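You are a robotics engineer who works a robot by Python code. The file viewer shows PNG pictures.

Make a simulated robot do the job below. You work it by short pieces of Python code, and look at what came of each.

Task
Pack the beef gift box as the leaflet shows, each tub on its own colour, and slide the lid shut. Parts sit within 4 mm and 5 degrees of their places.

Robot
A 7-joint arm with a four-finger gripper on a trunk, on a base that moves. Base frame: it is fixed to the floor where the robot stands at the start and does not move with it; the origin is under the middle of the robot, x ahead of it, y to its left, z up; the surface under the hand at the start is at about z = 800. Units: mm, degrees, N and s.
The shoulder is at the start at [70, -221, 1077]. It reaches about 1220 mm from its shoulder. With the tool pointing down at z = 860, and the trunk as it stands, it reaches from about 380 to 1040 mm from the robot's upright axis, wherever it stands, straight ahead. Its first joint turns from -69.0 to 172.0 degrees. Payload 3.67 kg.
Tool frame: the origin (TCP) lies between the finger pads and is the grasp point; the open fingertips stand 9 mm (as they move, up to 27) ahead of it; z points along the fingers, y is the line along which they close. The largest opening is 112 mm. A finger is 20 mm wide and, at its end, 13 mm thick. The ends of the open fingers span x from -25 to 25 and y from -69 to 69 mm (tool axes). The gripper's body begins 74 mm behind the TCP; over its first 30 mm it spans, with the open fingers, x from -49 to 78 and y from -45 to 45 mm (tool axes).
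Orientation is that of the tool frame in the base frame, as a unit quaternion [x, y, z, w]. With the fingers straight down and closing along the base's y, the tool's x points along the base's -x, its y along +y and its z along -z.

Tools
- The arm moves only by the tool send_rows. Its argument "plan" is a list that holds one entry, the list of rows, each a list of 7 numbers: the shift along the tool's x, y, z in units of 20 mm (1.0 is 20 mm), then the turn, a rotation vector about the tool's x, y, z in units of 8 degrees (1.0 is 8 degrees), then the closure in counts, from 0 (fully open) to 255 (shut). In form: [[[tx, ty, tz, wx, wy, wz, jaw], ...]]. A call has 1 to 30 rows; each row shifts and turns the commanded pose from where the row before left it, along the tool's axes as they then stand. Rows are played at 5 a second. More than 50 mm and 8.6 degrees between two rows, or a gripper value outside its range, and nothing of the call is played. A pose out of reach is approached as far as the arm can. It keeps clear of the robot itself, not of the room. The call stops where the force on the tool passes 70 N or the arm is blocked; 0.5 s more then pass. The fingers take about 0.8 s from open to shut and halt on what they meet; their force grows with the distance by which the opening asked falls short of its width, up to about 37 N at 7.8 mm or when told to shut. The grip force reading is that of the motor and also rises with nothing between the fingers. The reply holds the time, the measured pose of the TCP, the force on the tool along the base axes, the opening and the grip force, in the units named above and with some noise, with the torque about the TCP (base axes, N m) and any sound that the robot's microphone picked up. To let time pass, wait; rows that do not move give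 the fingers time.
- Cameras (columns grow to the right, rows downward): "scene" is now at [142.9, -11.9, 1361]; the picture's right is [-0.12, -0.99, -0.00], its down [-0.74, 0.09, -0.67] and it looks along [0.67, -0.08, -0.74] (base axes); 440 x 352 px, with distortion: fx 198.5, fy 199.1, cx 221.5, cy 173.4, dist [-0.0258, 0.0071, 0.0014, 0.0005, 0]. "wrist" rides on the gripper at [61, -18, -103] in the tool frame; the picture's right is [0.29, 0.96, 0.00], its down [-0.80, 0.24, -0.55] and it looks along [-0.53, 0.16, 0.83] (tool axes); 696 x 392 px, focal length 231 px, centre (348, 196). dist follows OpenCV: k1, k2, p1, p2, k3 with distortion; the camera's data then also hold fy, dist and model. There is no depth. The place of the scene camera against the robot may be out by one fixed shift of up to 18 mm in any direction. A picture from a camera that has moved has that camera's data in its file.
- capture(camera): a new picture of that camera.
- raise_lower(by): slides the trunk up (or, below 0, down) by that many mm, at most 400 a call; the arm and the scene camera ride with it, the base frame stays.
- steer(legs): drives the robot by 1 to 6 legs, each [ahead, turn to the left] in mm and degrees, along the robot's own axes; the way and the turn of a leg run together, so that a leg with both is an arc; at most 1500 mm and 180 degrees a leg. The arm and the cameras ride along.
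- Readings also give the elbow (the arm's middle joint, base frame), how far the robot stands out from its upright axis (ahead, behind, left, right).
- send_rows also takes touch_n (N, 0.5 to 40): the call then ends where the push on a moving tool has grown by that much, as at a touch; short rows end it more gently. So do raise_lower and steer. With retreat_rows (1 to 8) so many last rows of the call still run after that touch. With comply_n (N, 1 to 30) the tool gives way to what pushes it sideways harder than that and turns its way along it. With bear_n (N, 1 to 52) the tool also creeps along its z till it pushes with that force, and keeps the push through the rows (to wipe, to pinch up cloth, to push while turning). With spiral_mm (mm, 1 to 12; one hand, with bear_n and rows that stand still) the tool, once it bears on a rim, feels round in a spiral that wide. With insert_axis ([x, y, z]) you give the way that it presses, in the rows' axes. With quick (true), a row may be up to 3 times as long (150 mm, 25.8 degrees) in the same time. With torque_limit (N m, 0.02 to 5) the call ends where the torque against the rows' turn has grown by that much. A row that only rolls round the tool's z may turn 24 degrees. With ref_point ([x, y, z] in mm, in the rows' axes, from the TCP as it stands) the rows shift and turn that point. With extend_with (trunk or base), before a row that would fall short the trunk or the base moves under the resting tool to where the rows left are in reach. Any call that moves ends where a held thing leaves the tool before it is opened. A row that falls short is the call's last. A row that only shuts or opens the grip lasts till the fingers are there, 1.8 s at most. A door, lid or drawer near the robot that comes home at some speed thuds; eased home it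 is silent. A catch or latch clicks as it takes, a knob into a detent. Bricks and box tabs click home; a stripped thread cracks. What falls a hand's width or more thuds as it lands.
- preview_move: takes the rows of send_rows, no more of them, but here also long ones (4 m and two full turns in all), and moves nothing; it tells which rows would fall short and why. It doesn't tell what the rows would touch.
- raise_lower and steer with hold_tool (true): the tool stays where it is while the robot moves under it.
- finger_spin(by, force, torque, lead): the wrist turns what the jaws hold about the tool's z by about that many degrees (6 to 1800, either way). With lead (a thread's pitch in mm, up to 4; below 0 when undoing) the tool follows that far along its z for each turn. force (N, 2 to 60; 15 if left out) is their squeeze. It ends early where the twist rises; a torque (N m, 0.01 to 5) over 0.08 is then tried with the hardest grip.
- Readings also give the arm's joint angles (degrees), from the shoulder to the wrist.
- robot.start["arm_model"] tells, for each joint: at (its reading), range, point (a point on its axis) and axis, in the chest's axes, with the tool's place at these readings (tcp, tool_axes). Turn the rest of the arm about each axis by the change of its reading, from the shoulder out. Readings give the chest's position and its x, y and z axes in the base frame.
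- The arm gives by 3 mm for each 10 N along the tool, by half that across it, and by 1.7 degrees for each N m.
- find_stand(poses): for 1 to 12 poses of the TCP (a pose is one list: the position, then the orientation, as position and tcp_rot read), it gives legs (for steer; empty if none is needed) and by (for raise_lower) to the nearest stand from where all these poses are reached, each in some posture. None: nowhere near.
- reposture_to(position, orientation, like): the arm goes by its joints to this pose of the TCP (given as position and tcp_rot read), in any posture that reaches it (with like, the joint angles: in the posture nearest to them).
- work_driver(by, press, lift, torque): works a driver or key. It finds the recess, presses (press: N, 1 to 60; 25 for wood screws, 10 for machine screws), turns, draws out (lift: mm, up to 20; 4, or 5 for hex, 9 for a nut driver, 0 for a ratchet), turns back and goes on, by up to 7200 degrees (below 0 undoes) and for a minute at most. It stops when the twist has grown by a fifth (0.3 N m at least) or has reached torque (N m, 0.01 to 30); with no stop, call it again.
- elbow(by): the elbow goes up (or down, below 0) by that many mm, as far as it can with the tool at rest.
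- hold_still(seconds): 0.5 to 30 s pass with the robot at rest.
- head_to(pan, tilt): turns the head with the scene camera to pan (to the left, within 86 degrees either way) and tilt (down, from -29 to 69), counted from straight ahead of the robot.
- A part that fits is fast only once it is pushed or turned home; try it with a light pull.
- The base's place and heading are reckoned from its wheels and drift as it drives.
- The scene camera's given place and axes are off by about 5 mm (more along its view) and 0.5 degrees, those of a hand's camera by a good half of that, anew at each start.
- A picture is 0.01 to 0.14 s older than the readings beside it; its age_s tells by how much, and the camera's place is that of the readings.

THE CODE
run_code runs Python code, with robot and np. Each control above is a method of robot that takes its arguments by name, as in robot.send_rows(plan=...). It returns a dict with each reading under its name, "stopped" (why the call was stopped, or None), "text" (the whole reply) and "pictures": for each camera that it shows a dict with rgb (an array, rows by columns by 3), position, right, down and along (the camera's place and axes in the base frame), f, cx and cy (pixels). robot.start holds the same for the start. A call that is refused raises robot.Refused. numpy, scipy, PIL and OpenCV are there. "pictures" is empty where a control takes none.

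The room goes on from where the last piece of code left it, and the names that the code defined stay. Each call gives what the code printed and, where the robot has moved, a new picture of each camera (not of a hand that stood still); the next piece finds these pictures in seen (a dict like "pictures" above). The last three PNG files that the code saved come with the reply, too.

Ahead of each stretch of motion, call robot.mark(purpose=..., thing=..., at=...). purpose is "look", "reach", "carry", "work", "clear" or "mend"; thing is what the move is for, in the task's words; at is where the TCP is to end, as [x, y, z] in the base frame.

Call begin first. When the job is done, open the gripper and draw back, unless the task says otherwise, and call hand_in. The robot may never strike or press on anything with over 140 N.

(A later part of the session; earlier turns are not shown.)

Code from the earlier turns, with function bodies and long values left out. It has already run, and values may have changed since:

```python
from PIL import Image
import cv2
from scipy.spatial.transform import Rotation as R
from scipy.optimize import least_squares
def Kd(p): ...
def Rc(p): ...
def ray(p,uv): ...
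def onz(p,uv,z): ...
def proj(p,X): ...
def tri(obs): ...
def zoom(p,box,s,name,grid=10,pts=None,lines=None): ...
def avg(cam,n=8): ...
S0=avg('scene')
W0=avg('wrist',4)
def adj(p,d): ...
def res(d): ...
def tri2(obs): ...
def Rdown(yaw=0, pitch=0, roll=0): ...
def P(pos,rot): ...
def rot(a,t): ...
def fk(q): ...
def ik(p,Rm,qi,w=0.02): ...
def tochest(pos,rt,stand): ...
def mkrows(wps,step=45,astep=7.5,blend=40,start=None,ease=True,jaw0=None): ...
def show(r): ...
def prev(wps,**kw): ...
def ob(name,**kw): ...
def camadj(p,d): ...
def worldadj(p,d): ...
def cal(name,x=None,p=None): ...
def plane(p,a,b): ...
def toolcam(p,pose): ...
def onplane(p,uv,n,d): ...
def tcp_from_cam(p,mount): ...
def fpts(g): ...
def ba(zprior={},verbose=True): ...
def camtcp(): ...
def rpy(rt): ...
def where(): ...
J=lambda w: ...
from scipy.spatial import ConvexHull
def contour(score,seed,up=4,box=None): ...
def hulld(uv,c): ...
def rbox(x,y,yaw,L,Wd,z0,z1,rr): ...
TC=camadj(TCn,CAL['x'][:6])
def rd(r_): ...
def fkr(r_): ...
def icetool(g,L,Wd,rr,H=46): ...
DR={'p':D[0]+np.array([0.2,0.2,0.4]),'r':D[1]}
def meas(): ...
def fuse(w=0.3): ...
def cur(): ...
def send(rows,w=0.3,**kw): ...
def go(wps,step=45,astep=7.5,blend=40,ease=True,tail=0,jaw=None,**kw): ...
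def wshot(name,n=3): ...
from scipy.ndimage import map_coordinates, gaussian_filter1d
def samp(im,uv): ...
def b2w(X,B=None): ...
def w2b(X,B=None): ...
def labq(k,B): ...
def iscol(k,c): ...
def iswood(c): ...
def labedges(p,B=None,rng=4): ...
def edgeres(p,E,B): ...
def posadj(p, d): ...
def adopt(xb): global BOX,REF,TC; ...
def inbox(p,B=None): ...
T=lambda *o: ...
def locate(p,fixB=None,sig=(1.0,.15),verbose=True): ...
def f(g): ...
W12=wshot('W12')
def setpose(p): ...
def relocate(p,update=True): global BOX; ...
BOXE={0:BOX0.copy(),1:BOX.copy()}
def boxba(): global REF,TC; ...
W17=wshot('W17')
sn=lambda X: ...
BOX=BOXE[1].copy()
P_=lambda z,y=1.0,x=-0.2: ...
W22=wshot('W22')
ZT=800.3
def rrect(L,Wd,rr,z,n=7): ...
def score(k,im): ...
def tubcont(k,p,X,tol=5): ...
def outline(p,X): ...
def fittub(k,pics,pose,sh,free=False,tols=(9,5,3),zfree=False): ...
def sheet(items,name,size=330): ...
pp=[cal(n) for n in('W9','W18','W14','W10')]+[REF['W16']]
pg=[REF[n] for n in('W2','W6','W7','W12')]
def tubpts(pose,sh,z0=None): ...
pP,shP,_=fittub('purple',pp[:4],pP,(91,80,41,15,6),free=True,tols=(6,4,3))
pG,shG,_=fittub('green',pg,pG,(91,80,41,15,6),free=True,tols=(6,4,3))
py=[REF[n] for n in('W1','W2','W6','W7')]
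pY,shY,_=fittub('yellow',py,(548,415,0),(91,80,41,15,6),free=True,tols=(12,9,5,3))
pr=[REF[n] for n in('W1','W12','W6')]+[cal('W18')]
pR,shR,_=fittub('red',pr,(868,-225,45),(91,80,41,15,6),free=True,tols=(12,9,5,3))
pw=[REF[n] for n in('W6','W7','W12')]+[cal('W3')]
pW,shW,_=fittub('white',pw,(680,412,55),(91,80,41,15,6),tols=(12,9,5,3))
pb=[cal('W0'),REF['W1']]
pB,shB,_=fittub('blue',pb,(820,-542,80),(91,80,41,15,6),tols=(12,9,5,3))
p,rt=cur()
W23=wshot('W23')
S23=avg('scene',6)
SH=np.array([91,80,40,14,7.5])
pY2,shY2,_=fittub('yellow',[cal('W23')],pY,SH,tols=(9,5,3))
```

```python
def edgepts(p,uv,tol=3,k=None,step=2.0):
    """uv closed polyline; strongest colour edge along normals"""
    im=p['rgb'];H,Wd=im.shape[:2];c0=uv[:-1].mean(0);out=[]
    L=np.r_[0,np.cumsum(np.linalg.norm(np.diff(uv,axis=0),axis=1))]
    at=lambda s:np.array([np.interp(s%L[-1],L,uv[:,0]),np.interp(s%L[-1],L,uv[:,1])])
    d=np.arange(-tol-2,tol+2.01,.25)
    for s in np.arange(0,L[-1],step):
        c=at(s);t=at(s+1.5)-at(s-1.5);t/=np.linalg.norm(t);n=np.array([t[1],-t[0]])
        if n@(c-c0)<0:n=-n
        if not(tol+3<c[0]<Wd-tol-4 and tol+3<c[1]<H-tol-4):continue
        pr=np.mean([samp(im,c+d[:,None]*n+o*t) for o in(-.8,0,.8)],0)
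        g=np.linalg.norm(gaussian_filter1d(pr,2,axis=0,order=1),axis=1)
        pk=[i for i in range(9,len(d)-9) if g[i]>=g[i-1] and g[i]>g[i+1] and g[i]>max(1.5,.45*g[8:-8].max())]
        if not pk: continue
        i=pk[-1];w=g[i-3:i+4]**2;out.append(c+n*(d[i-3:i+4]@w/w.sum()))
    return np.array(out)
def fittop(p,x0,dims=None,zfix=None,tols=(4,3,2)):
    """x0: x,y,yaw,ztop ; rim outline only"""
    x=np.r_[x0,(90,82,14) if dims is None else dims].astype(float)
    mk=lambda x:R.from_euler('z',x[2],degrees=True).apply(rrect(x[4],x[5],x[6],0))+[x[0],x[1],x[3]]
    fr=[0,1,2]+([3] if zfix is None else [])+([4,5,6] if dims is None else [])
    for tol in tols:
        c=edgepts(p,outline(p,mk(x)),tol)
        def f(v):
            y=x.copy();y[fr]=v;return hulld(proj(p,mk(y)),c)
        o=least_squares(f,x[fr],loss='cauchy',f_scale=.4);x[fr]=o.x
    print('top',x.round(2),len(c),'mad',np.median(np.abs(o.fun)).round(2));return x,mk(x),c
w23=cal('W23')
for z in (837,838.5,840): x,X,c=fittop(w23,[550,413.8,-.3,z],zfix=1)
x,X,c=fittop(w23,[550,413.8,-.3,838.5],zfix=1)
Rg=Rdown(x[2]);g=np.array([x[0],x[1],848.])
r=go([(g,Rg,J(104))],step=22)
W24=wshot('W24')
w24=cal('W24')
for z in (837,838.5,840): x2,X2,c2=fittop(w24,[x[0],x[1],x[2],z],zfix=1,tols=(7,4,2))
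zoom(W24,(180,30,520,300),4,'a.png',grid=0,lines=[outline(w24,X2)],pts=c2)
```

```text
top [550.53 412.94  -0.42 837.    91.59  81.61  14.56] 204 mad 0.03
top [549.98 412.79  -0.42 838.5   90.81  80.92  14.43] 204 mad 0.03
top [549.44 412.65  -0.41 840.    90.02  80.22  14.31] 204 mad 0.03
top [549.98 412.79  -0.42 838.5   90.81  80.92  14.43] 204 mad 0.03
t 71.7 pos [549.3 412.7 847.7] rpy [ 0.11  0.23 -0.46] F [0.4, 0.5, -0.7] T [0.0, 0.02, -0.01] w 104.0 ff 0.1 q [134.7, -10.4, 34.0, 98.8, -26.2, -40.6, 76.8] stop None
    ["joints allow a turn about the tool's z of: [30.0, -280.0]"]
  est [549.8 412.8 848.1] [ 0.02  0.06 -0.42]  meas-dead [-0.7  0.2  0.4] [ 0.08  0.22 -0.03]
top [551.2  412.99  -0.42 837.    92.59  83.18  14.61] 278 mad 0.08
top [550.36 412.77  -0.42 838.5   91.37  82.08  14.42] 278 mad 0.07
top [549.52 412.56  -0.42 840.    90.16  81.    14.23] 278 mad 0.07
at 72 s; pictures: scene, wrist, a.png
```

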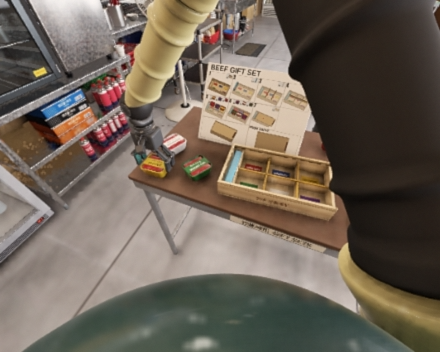

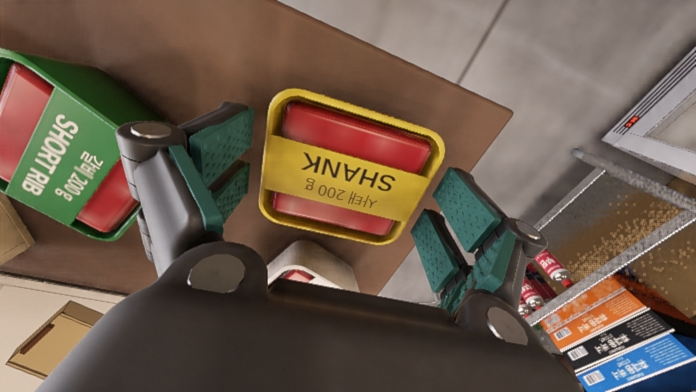

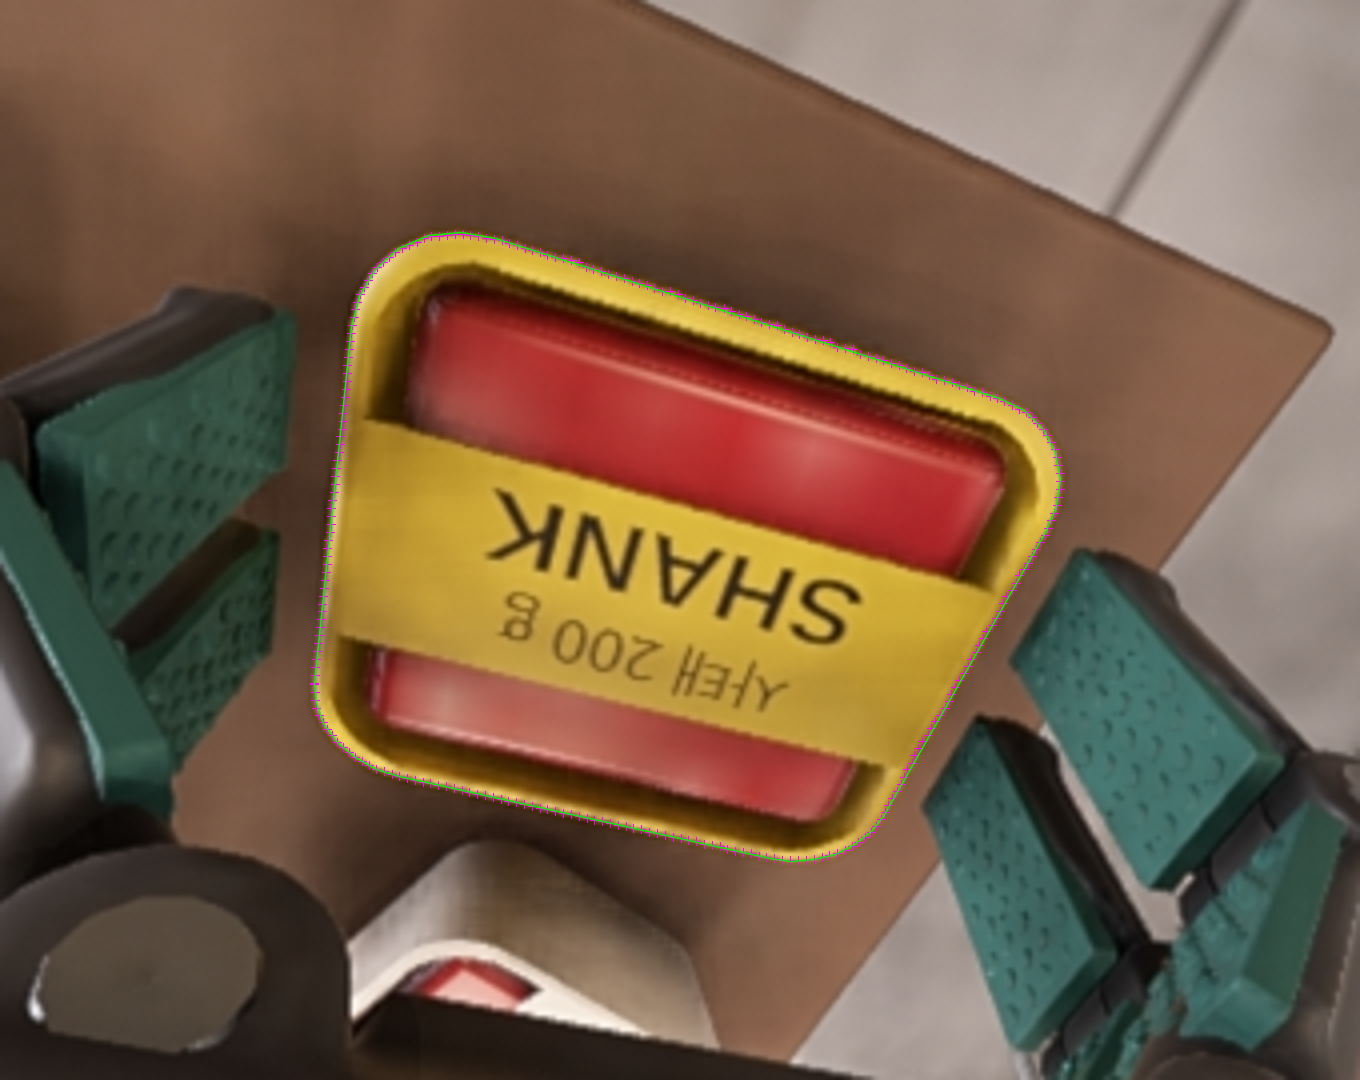

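```python
TD=(90,80.3,14.3)
r=send([[0,0,-1.5/20,0,0,0,J(96)],[0]*6+[J(85.5)]])
p,rt=cur();Rb=Rdown(BOX[3]);t=b2w([46.3,-103,120])
robot.mark(purpose="carry",thing="yellow tub",at=[float(t[0]),float(t[1]),876])
r=go([(p+[0,0,30],rt),(p+[5,-20,90],rt),((650,-60,940),Rb),(t,Rb)],step=42,blend=[10,40,50],w=1.0)
W25=wshot('W25');b25=relocate(W25)
def heldtub(W,z0=9):
    t=dict(TC);t['rgb']=W['rgb'];x,X,c=fittop(t,[0,0,0,z0],dims=TD,tols=(7,4,2));return x,outline(t,X)
h25,ol=heldtub(W25)
zoom(W25,(0,0,696,392),2,'a.png',grid=0,lines=[ol])
zoom(W17,(60,0,230,300),4,'b.png')
zoom(W12,(30,130,150,215),10,'c.png',grid=5)
```

```text
t 72.2 pos [549.1 413.2 849.7] rpy [ 0.11  0.23 -0.46] F [-0.3, -0.1, 0.0] T [0.03, 0.0, 0.03] w 89.5 ff 15.5 q [134.9, -10.4, 34.1, 98.9, -26.1, -40.6, 76.8] stop None
    ["joints allow a turn about the tool's z of: [30.0, -280.0]"]
  est [549.5 413.  849.7] [ 0.06  0.12 -0.44]  meas-dead [-1.1  0.4  0.4] [ 0.11  0.18 -0.04]
t 76.1 pos [ 661.3 -130.8  925.2] rpy [0.23 0.11 0.23] F [0.4, 0.1, -1.7] T [0.0, 0.02, 0.03] w 89.5 ff 14.8 q [163.9, 33.4, -4.1, 127.0, -48.2, -42.8, 48.8] stop None
    ["joints allow a turn about the tool's z of: [200.0, -240.0]"]
  est [ 660.7 -130.9  926. ] [0.1  0.08 0.16]  meas-dead [ 0.9 -0.9 -0.2] [ 0.1   0.08 -0.12]
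relocate n 198 dbox [-0.1  -1.43  0.01] dtool z,rx,ry [ 0.04 -0.03 -0.04] rms 0.24 box [612.86 -28.74 806.2    0.28]
  tool in box [  47.3 -102.4  119.8] [ 0.07  0.04 -0.13]
top [ 0.41 -0.46 -0.14  8.88 90.   80.3  14.3 ] 265 mad 0.28
at 76 s; pictures: scene, wrist, a.png, b.png, c.png
```

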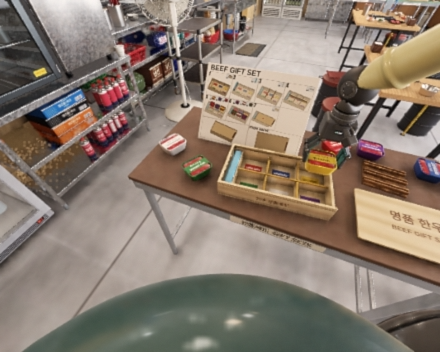

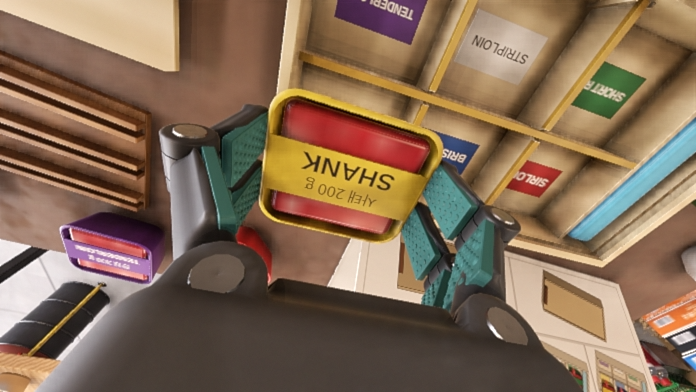

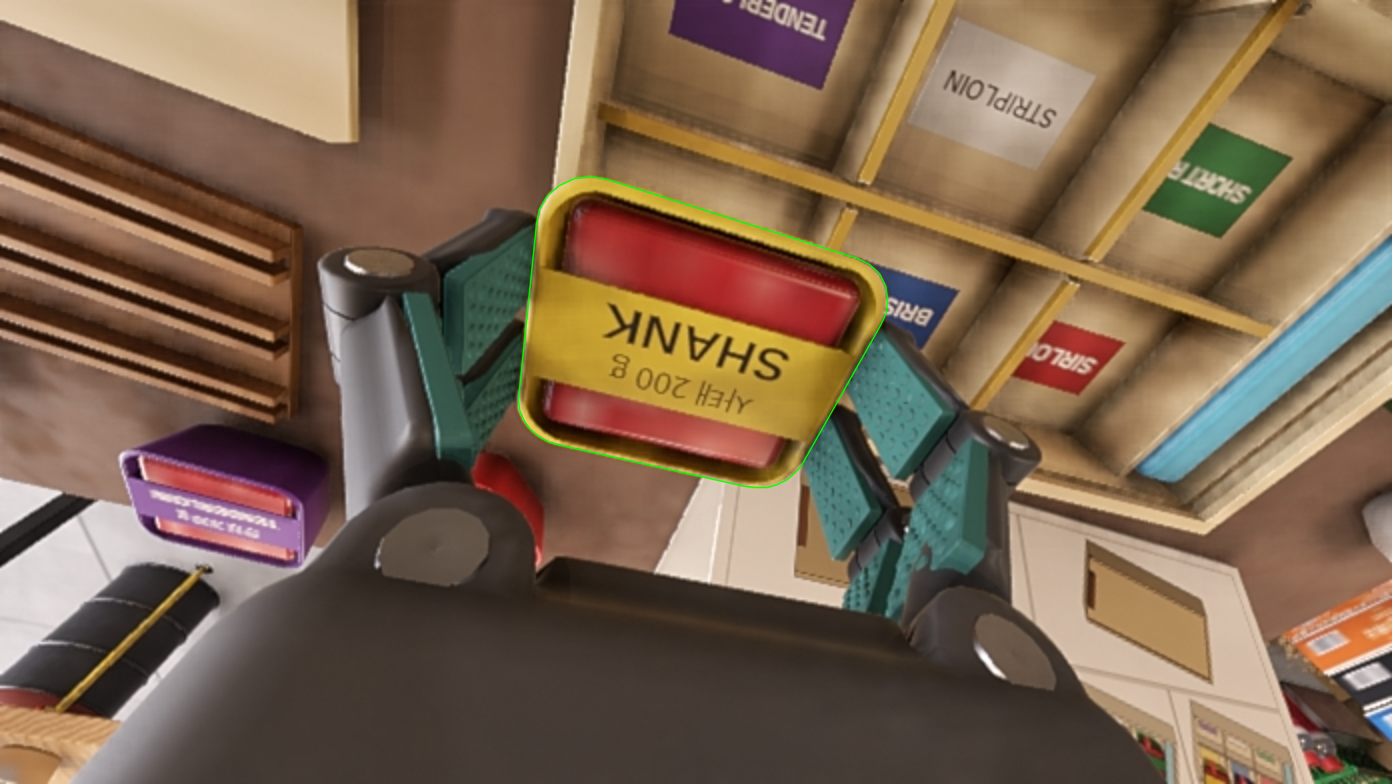

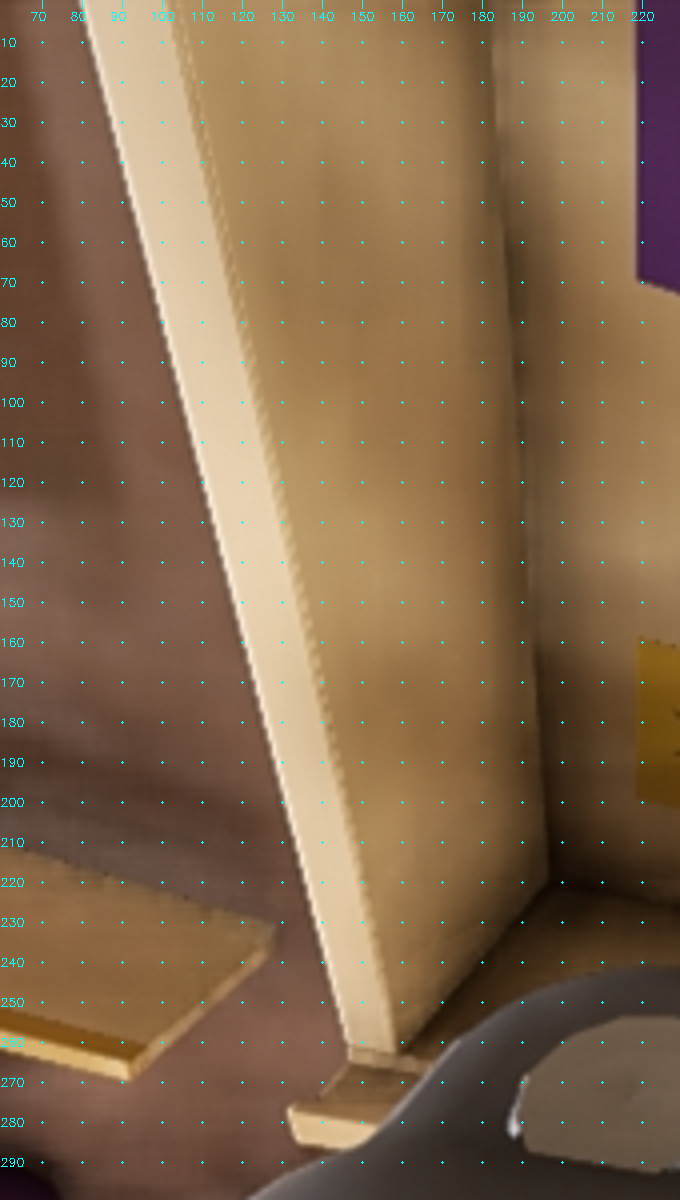

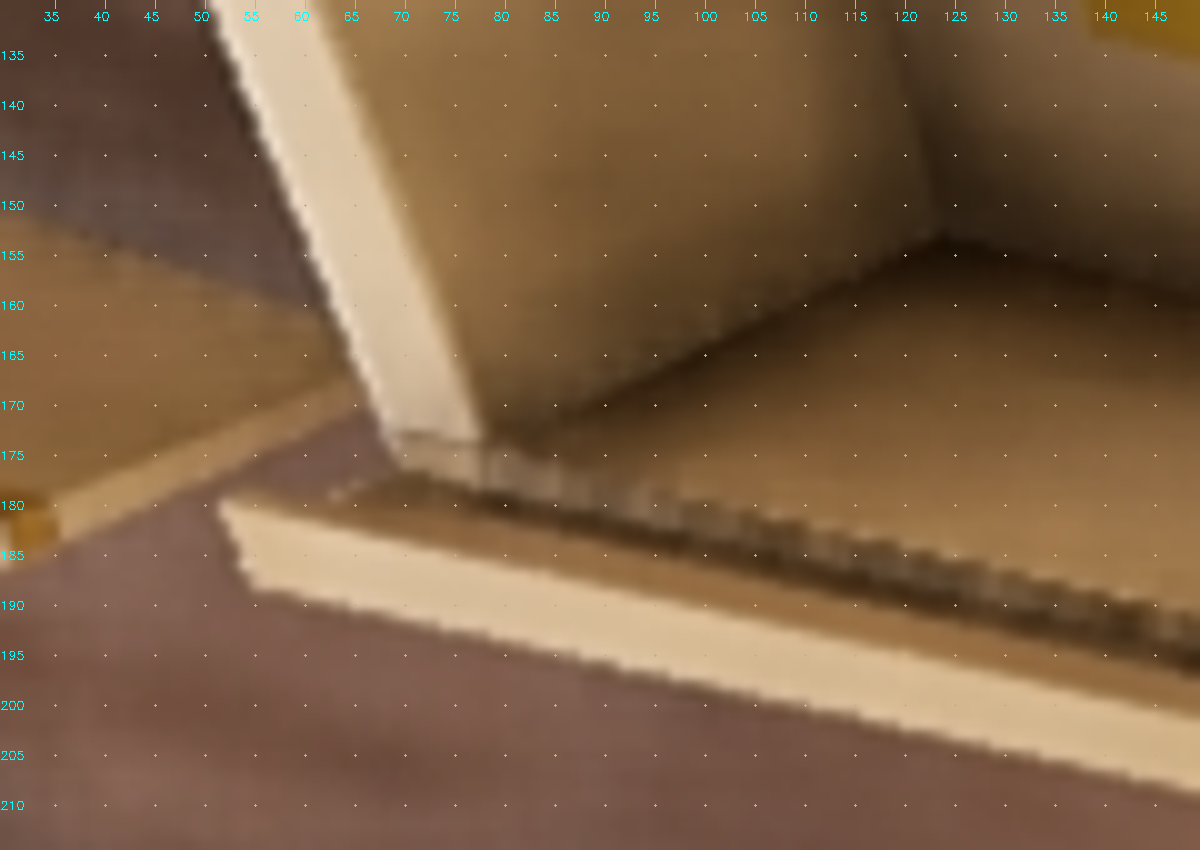

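```python
b12=inbox(REF['W12'],BOXE[1]);b17=inbox(REF['W17'],BOXE[1]);b13=inbox(REF['W13'],BOXE[1]);b16=inbox(REF['W16'],BOXE[1])
print('floor corner',onz(b17,[(196.7,220),(182.5,5)],0).round(1).tolist(),onz(b12,[(123.5,152.7)],0).round(1).tolist())
print('inner top',onplane(b17,[(103,0),(158.5,261)],(0,1,0),-152).round(1).tolist(),onplane(b12,[(61.5,130),(78,173.3)],(0,1,0),-152).round(1).tolist())
print('outer top',onplane(b17,[(80.3,0),(146.5,262)],(0,1,0),-160).round(1).tolist(),onplane(b12,[(50,130),(68.5,172.5)],(0,1,0),-160).round(1).tolist())
T((b17,(131,276)),(b12,(51.3,179.3)));T((b17,(134,285)),(b12,(54.5,188)));T((b17,(158.5,261.5)),(b12,(78,173.3)))
print('far wall x=90',onplane(b12,[(120,184),(120,191.5),(120,194.5)],(1,0,0),90).round(1).tolist())
print('x end',onplane(b12,[(62.5,179),(70,176.5)],(0,1,0),-160).round(1).tolist())
zoom(W22,(60,0,200,290),4.5,'b.png')
zoom(W22,(440,0,696,300),4,'c.png')
```

```text
floor corner [[91.7, -152.6, 0.0], [-52.9, -151.9, 0.0]] [[90.9, -153.0, -0.0]]
inner top [[-49.3, -152.0, 45.8], [87.5, -152.0, 46.4]] [[51.7, -152.0, 46.1], [89.0, -152.0, 46.3]]
outer top [[-46.9, -160.0, 45.1], [91.4, -160.0, 46.0]] [[54.1, -160.0, 46.3], [91.0, -160.0, 45.7]]
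[91.1, -161.1, 57.5] [[-0.1, 0.1], [0.1, -0.0]]
[98.0, -159.7, 59.0] [[-0.3, 0.2], [0.3, -0.1]]
[89.9, -153.2, 45.2] [[-0.1, 0.1], [0.1, -0.0]]
far wall x=90 [[90.0, -121.0, 46.5], [90.0, -114.4, 55.2], [90.0, -111.9, 58.5]]
x end [[94.0, -160.0, 51.5], [94.9, -160.0, 45.8]]
at 76 s; pictures: b.png, c.png
```

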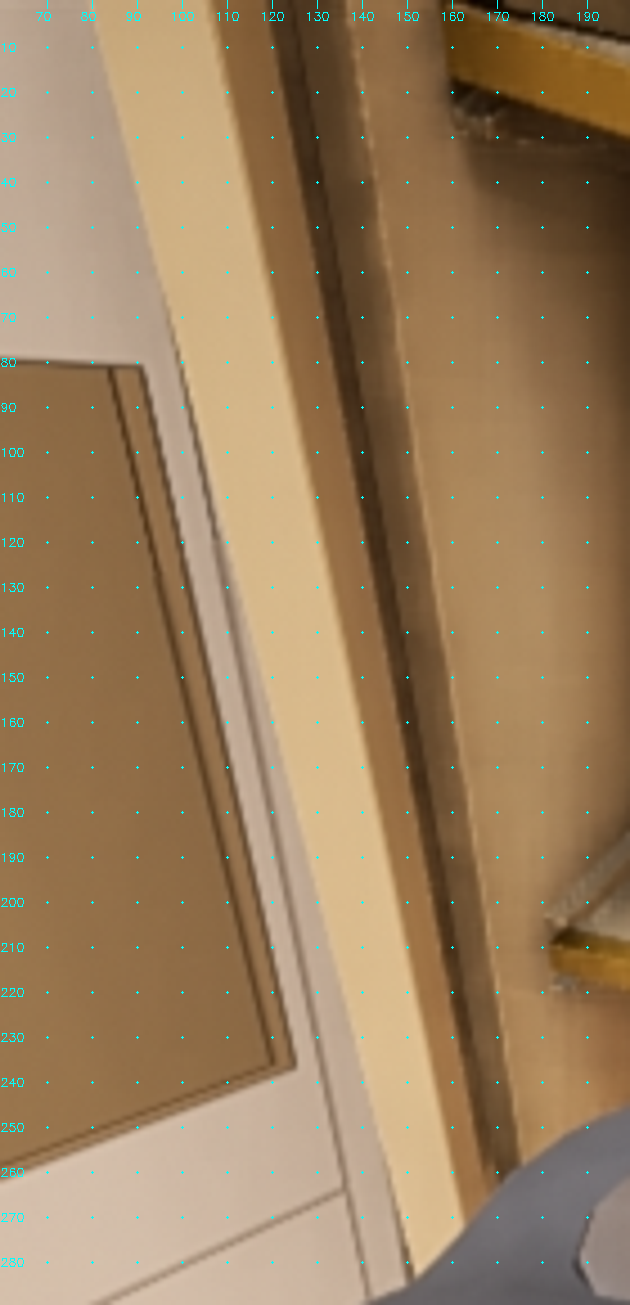

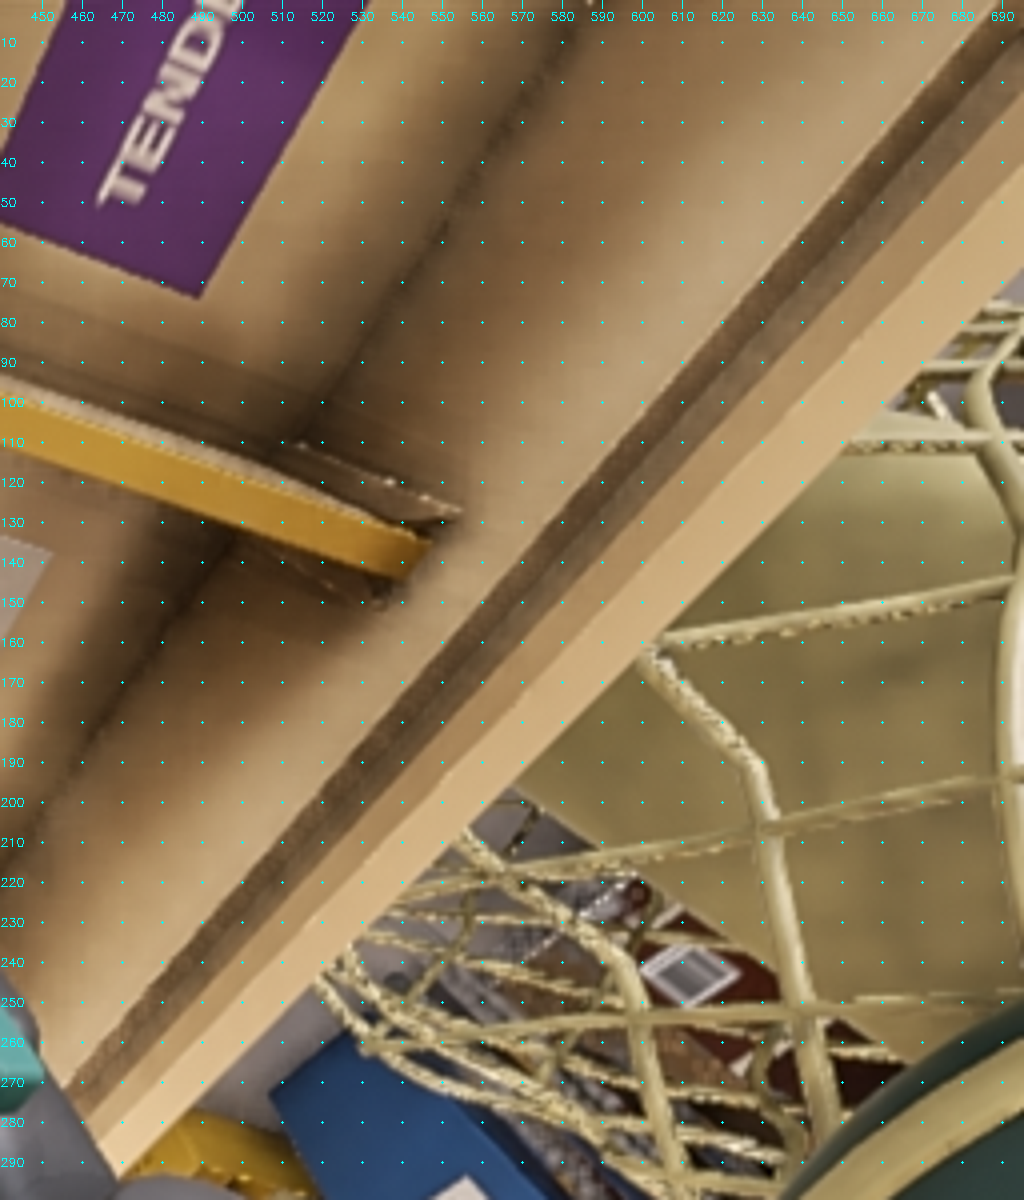

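```python
def lower(cx,cy,zb,h,step=4.8,yawoff=0):
    Rb=Rdown(BOX[3]+h[2]+yawoff);off=Rb.apply([h[0],h[1],0])
    z0=w2b(DR['p'])[2]
    A=b2w([cx,cy,z0-4])-off;B=b2w([cx,cy,zb+5])-off;C=b2w([cx,cy,zb])-off
    rows=mkrows([(A,Rb)],step=5,ease=False)+mkrows([(B,Rb)],step=step,ease=False,start=(A,Rb))+mkrows([(C,Rb)],step=2.5,ease=False,start=(B,Rb))
    r=send(rows,touch_n=4);print('  in box',w2b(DR['p']).round(1));return r
r=lower(46.5,-103,66,h25)
W26=wshot('W26');b26=relocate(W26)
zoom(W26,(0,0,696,392),2,'a.png',grid=0)
```

```text
t 79.2 pos [ 660.1 -129.8  872.6] rpy [0.11 0.11 0.23] F [-0.2, 0.7, -2.0] T [-0.03, -0.01, 0.0] w 89.5 ff 14.8 q [158.0, 32.6, -4.8, 127.8, -52.0, -36.3, 51.8] stop None
    ["joints allow a turn about the tool's z of: [210.0, -240.0]"]
  est [ 660.2 -130.8  872.5] [0.01 0.02 0.14]  meas-dead [-0.2  0.7  0.9] [ 0.03  0.08 -0.  ]
  in box [  46.8 -102.3   66.3]
relocate n 177 dbox [ 0.54 -0.11  0.04] dtool z,rx,ry [0.49 0.07 0.06] rms 0.25 box [613.4  -28.86 806.2    0.32]
  tool in box [  46.2 -102.2   66.8] [ 0.08  0.09 -0.18]
at 79 s; pictures: scene, wrist, a.png
```

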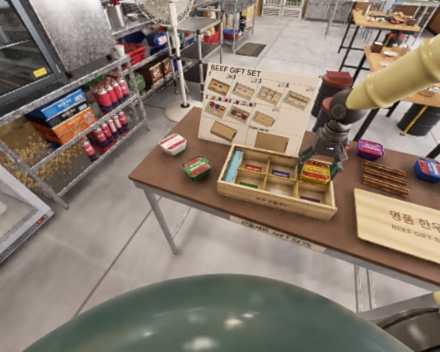

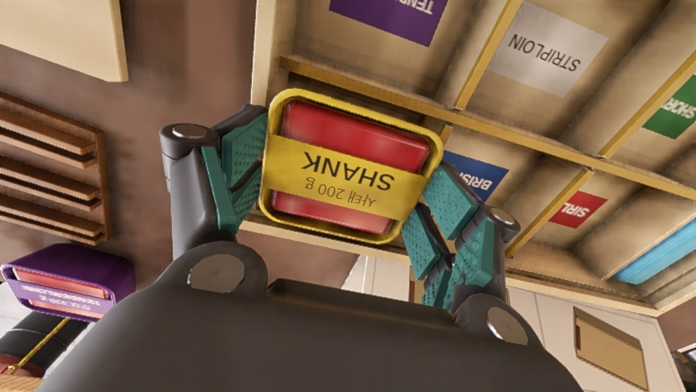

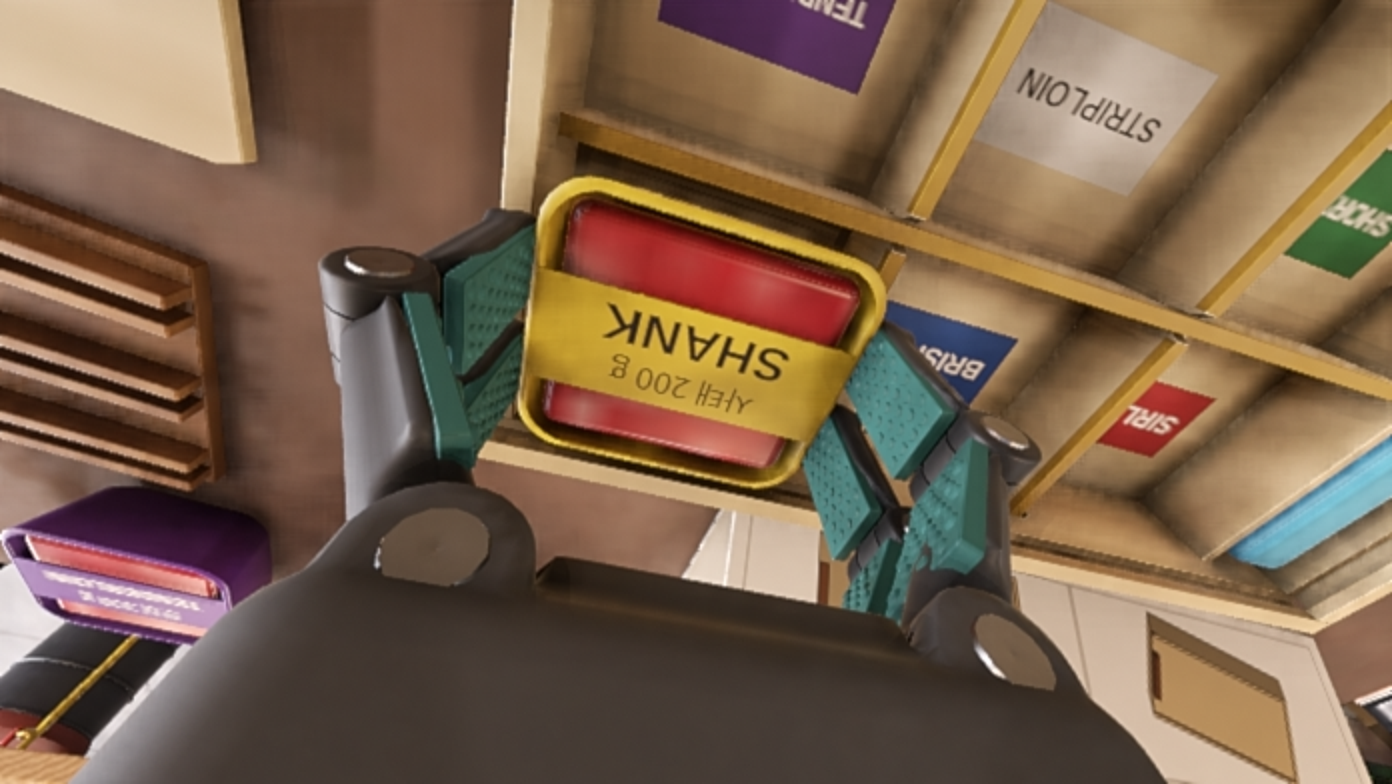

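```python
def release(cx,cy,name,thing):
    p,rt=cur();robot.mark(purpose="clear",thing=thing,at=[float(p[0]),float(p[1]),float(p[2]+50)])
    r=send([[0]*6+[J(98)]]*2)
    W=wshot(name);b=relocate(W)
    x,X,c=fittop(b,[cx,cy,0,40],dims=TD,tols=(8,4,2));print('  off',(x[:2]-[cx,cy]).round(1))
    zoom(W,(0,0,696,392),2,'a.png',grid=0,lines=[outline(b,X)]);return W,b
W27,b27=release(46.4,-103,'W27','yellow tub')
```

```text
t 79.9 pos [ 660.5 -129.7  872.5] rpy [0.23 0.11 0.23] F [0.2, -0.9, -0.3] T [0.01, 0.02, -0.01] w 98.6 ff 0.0 q [157.9, 32.6, -4.8, 127.7, -51.9, -36.3, 51.7] stop None
    ['mean force: [0.14, 0.02, -0.75]', "joints allow a turn about the tool's z of: [210.0, -240.0]"]
  est [ 660.3 -130.7  873. ] [0.08 0.09 0.14]  meas-dead [ 0.3  0.5 -0. ] [-0.01  0.02 -0.01]
relocate n 170 dbox [-0.26 -0.19 -0.01] dtool z,rx,ry [-0.07 -0.03  0.  ] rms 0.09 box [613.15 -29.05 806.2    0.31]
  tool in box [  46.6 -101.9   66.7] [ 0.05  0.09 -0.18]
top [  45.84 -101.84   -0.42   40.15   90.     80.3    14.3 ] 249 mad 0.05
  off [-0.6  1.2]
at 80 s; pictures: scene, wrist, a.png
```

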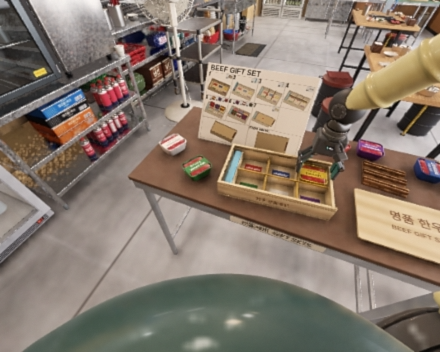

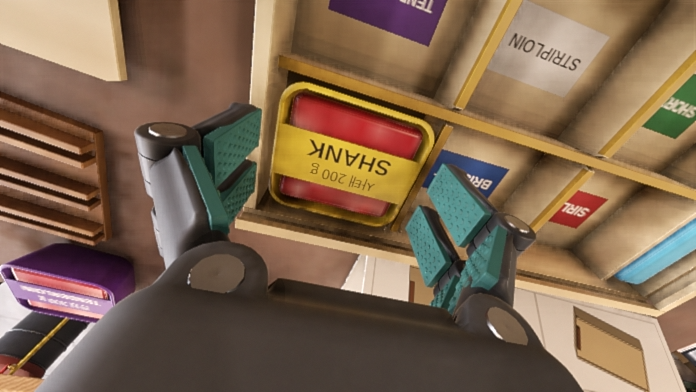

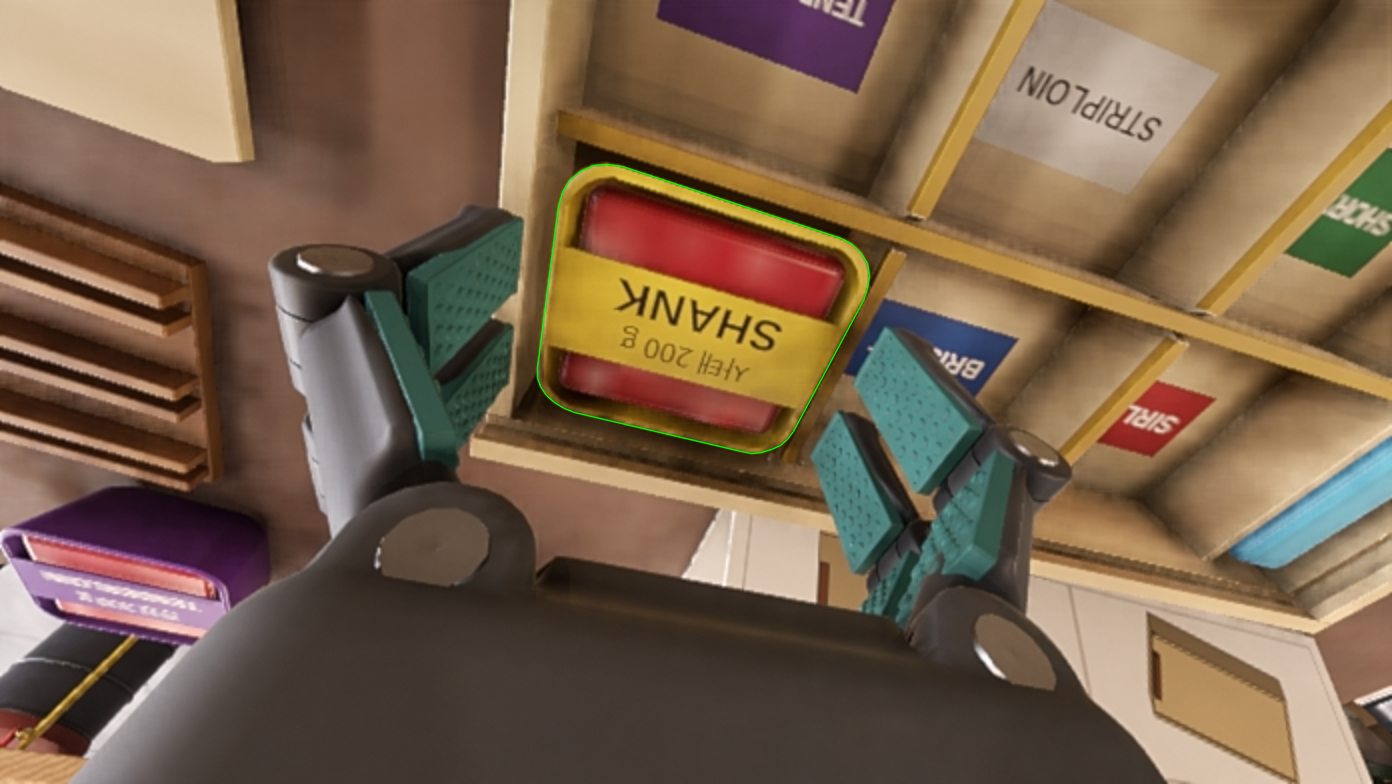

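```python
s0=cal('S0');w0=cal('W0')
print(onz(s0,[(346,144.3),(400,143.5)],801).round(),onz(s0,[(358.3,67.5)],1066).round(),onz(w0,[(253.5,172)],801).round())
pB,shB,_=fittub('blue',pb,pB,(90,80.3,40,14.3,7.5),tols=(5,3))
zoom(S0,(300,50,440,170),8,'a.png')
prev([((660,-140,935),None),((760,-400,945),Rdown(55)),((824,-553,905),Rdown(84)),((824,-553,850),Rdown(84))])
```

```text
[[ 722. -638.  801.]
 [ 699. -880.  801.]] [[ 852. -633. 1066.]] [[ 726. -641.  801.]]
blue [ 825.72 -552.79   83.77] [90.  80.3 40.  14.3  7.5] [108, 92] mad 0.53
16 every row is in reach
at 80 s; pictures: scene, wrist, a.png
```

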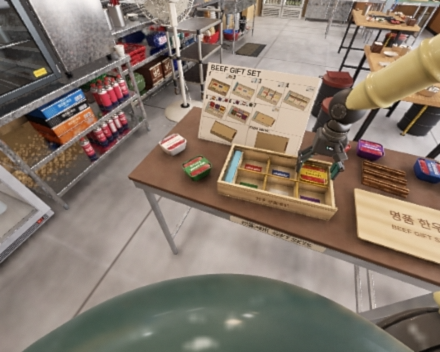

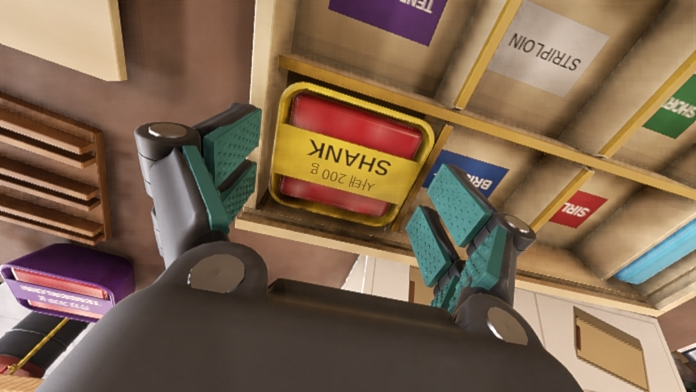

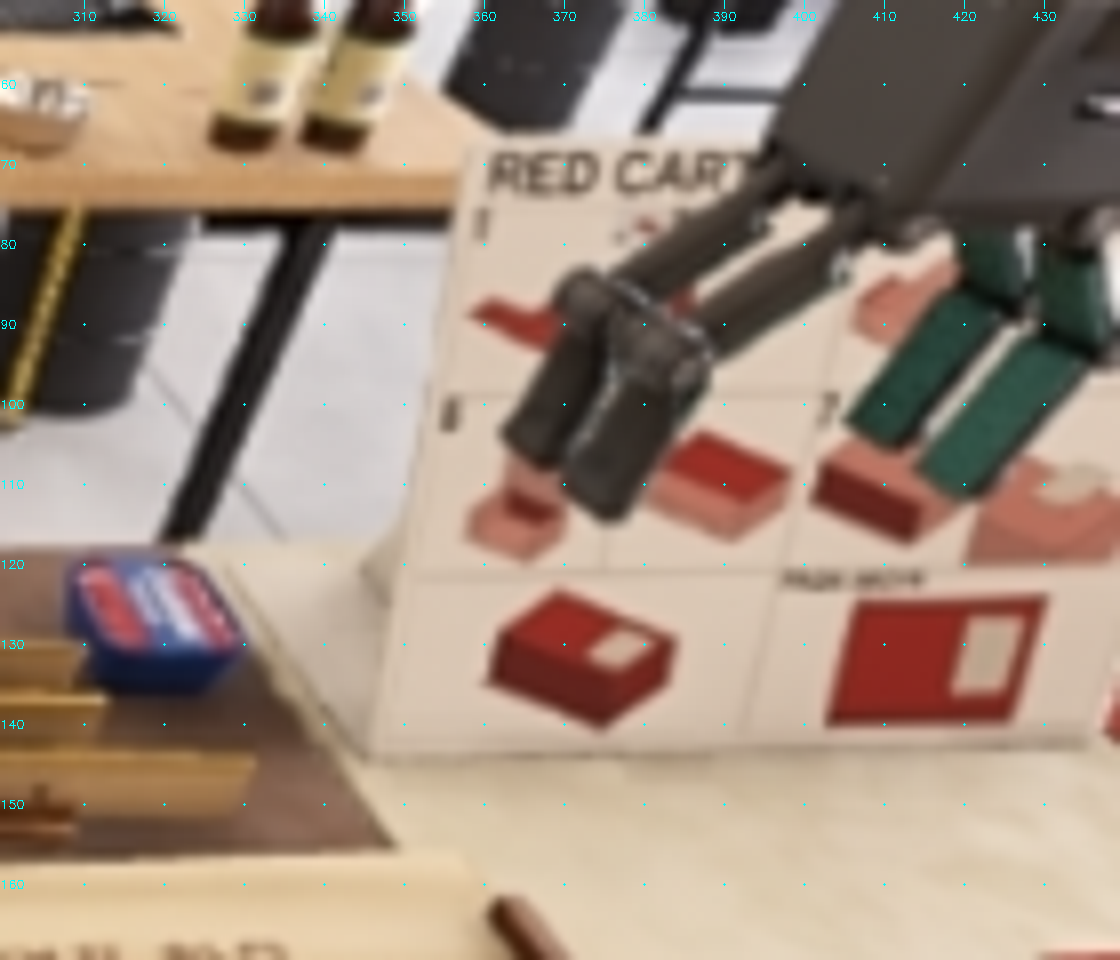

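```python
n1,d1=plane(s0,(345.8,144),(358.2,67.5))
for z in (801,900,950,1000,1060):
    pass
zoom(W0,(190,150,290,260),9,'a.png',grid=5,lines=[proj(w0,[(724,-640,801),(875,-654,1060)]),proj(w0,[(724,-640,801),(852,-633,1066)])])
```

```text
at 80 s; pictures: a.png
```

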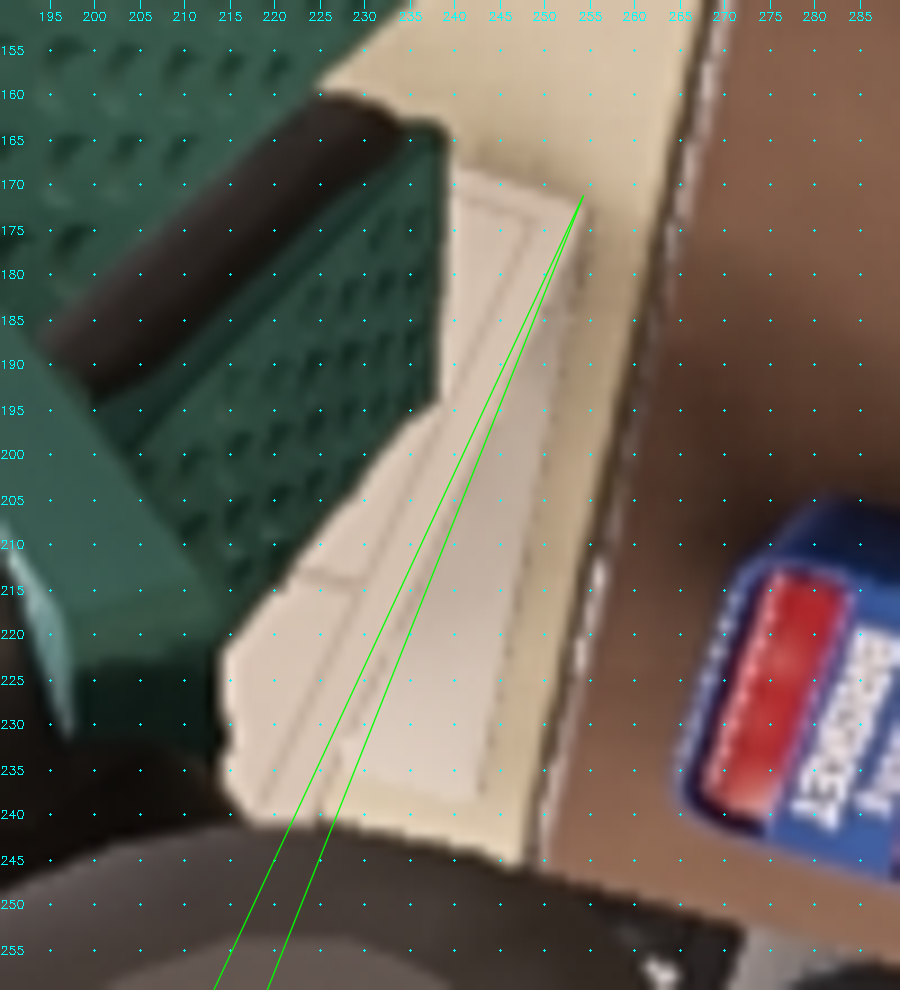

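```python
def tipz(w): return np.sqrt(54.3**2-(w/2-16)**2)-54.3+26
def hover_pose(x,y,yaw,pitch,dz):
    Rg=Rdown(yaw,pitch);return np.array([x,y,840.3-8.5+dz])-Rg.apply([0,0,17.9]),Rg
h,Rg=hover_pose(825.7,-552.8,83.8,8,55)
robot.mark(purpose="reach",thing="blue tub",at=[float(h[0]),float(h[1]),850])
p,rt=cur()
r=go([(p+[0,0,55],rt),((765,-390,940),Rdown(58,5),J(108)),(h,Rg)],step=42,blend=[25,90],w=1.0)
W28=wshot('W28');S28=avg('scene',4);w28=cal('W28')
x,X,c=fittop(w28,[825.7,-552.8,83.8,840.3],dims=TD,tols=(9,5,2))
zoom(W28,(0,0,696,392),2,'a.png',grid=0,lines=[outline(w28,X)])
```

```text
t 83.5 pos [ 826.6 -553.5  905.2] rpy [-0.04  8.2  83.74] F [-0.2, -0.4, -0.1] T [-0.04, -0.02, -0.01] w 107.2 ff 0.1 q [160.6, 42.4, -34.5, 91.1, -37.5, -49.7, -84.3] stop None
    ["joints allow a turn about the tool's z of: [330.0, -90.0]"]
  est [ 826.9 -553.4  905.5] [-0.08  8.16 83.81]  meas-dead [ 0.9 -3.1  1. ] [-0.17 -0.06  0.02]
top [ 824.73 -548.51   83.1   840.75   90.     80.3    14.3 ] 199 mad 0.18
at 84 s; pictures: scene, wrist, a.png
```

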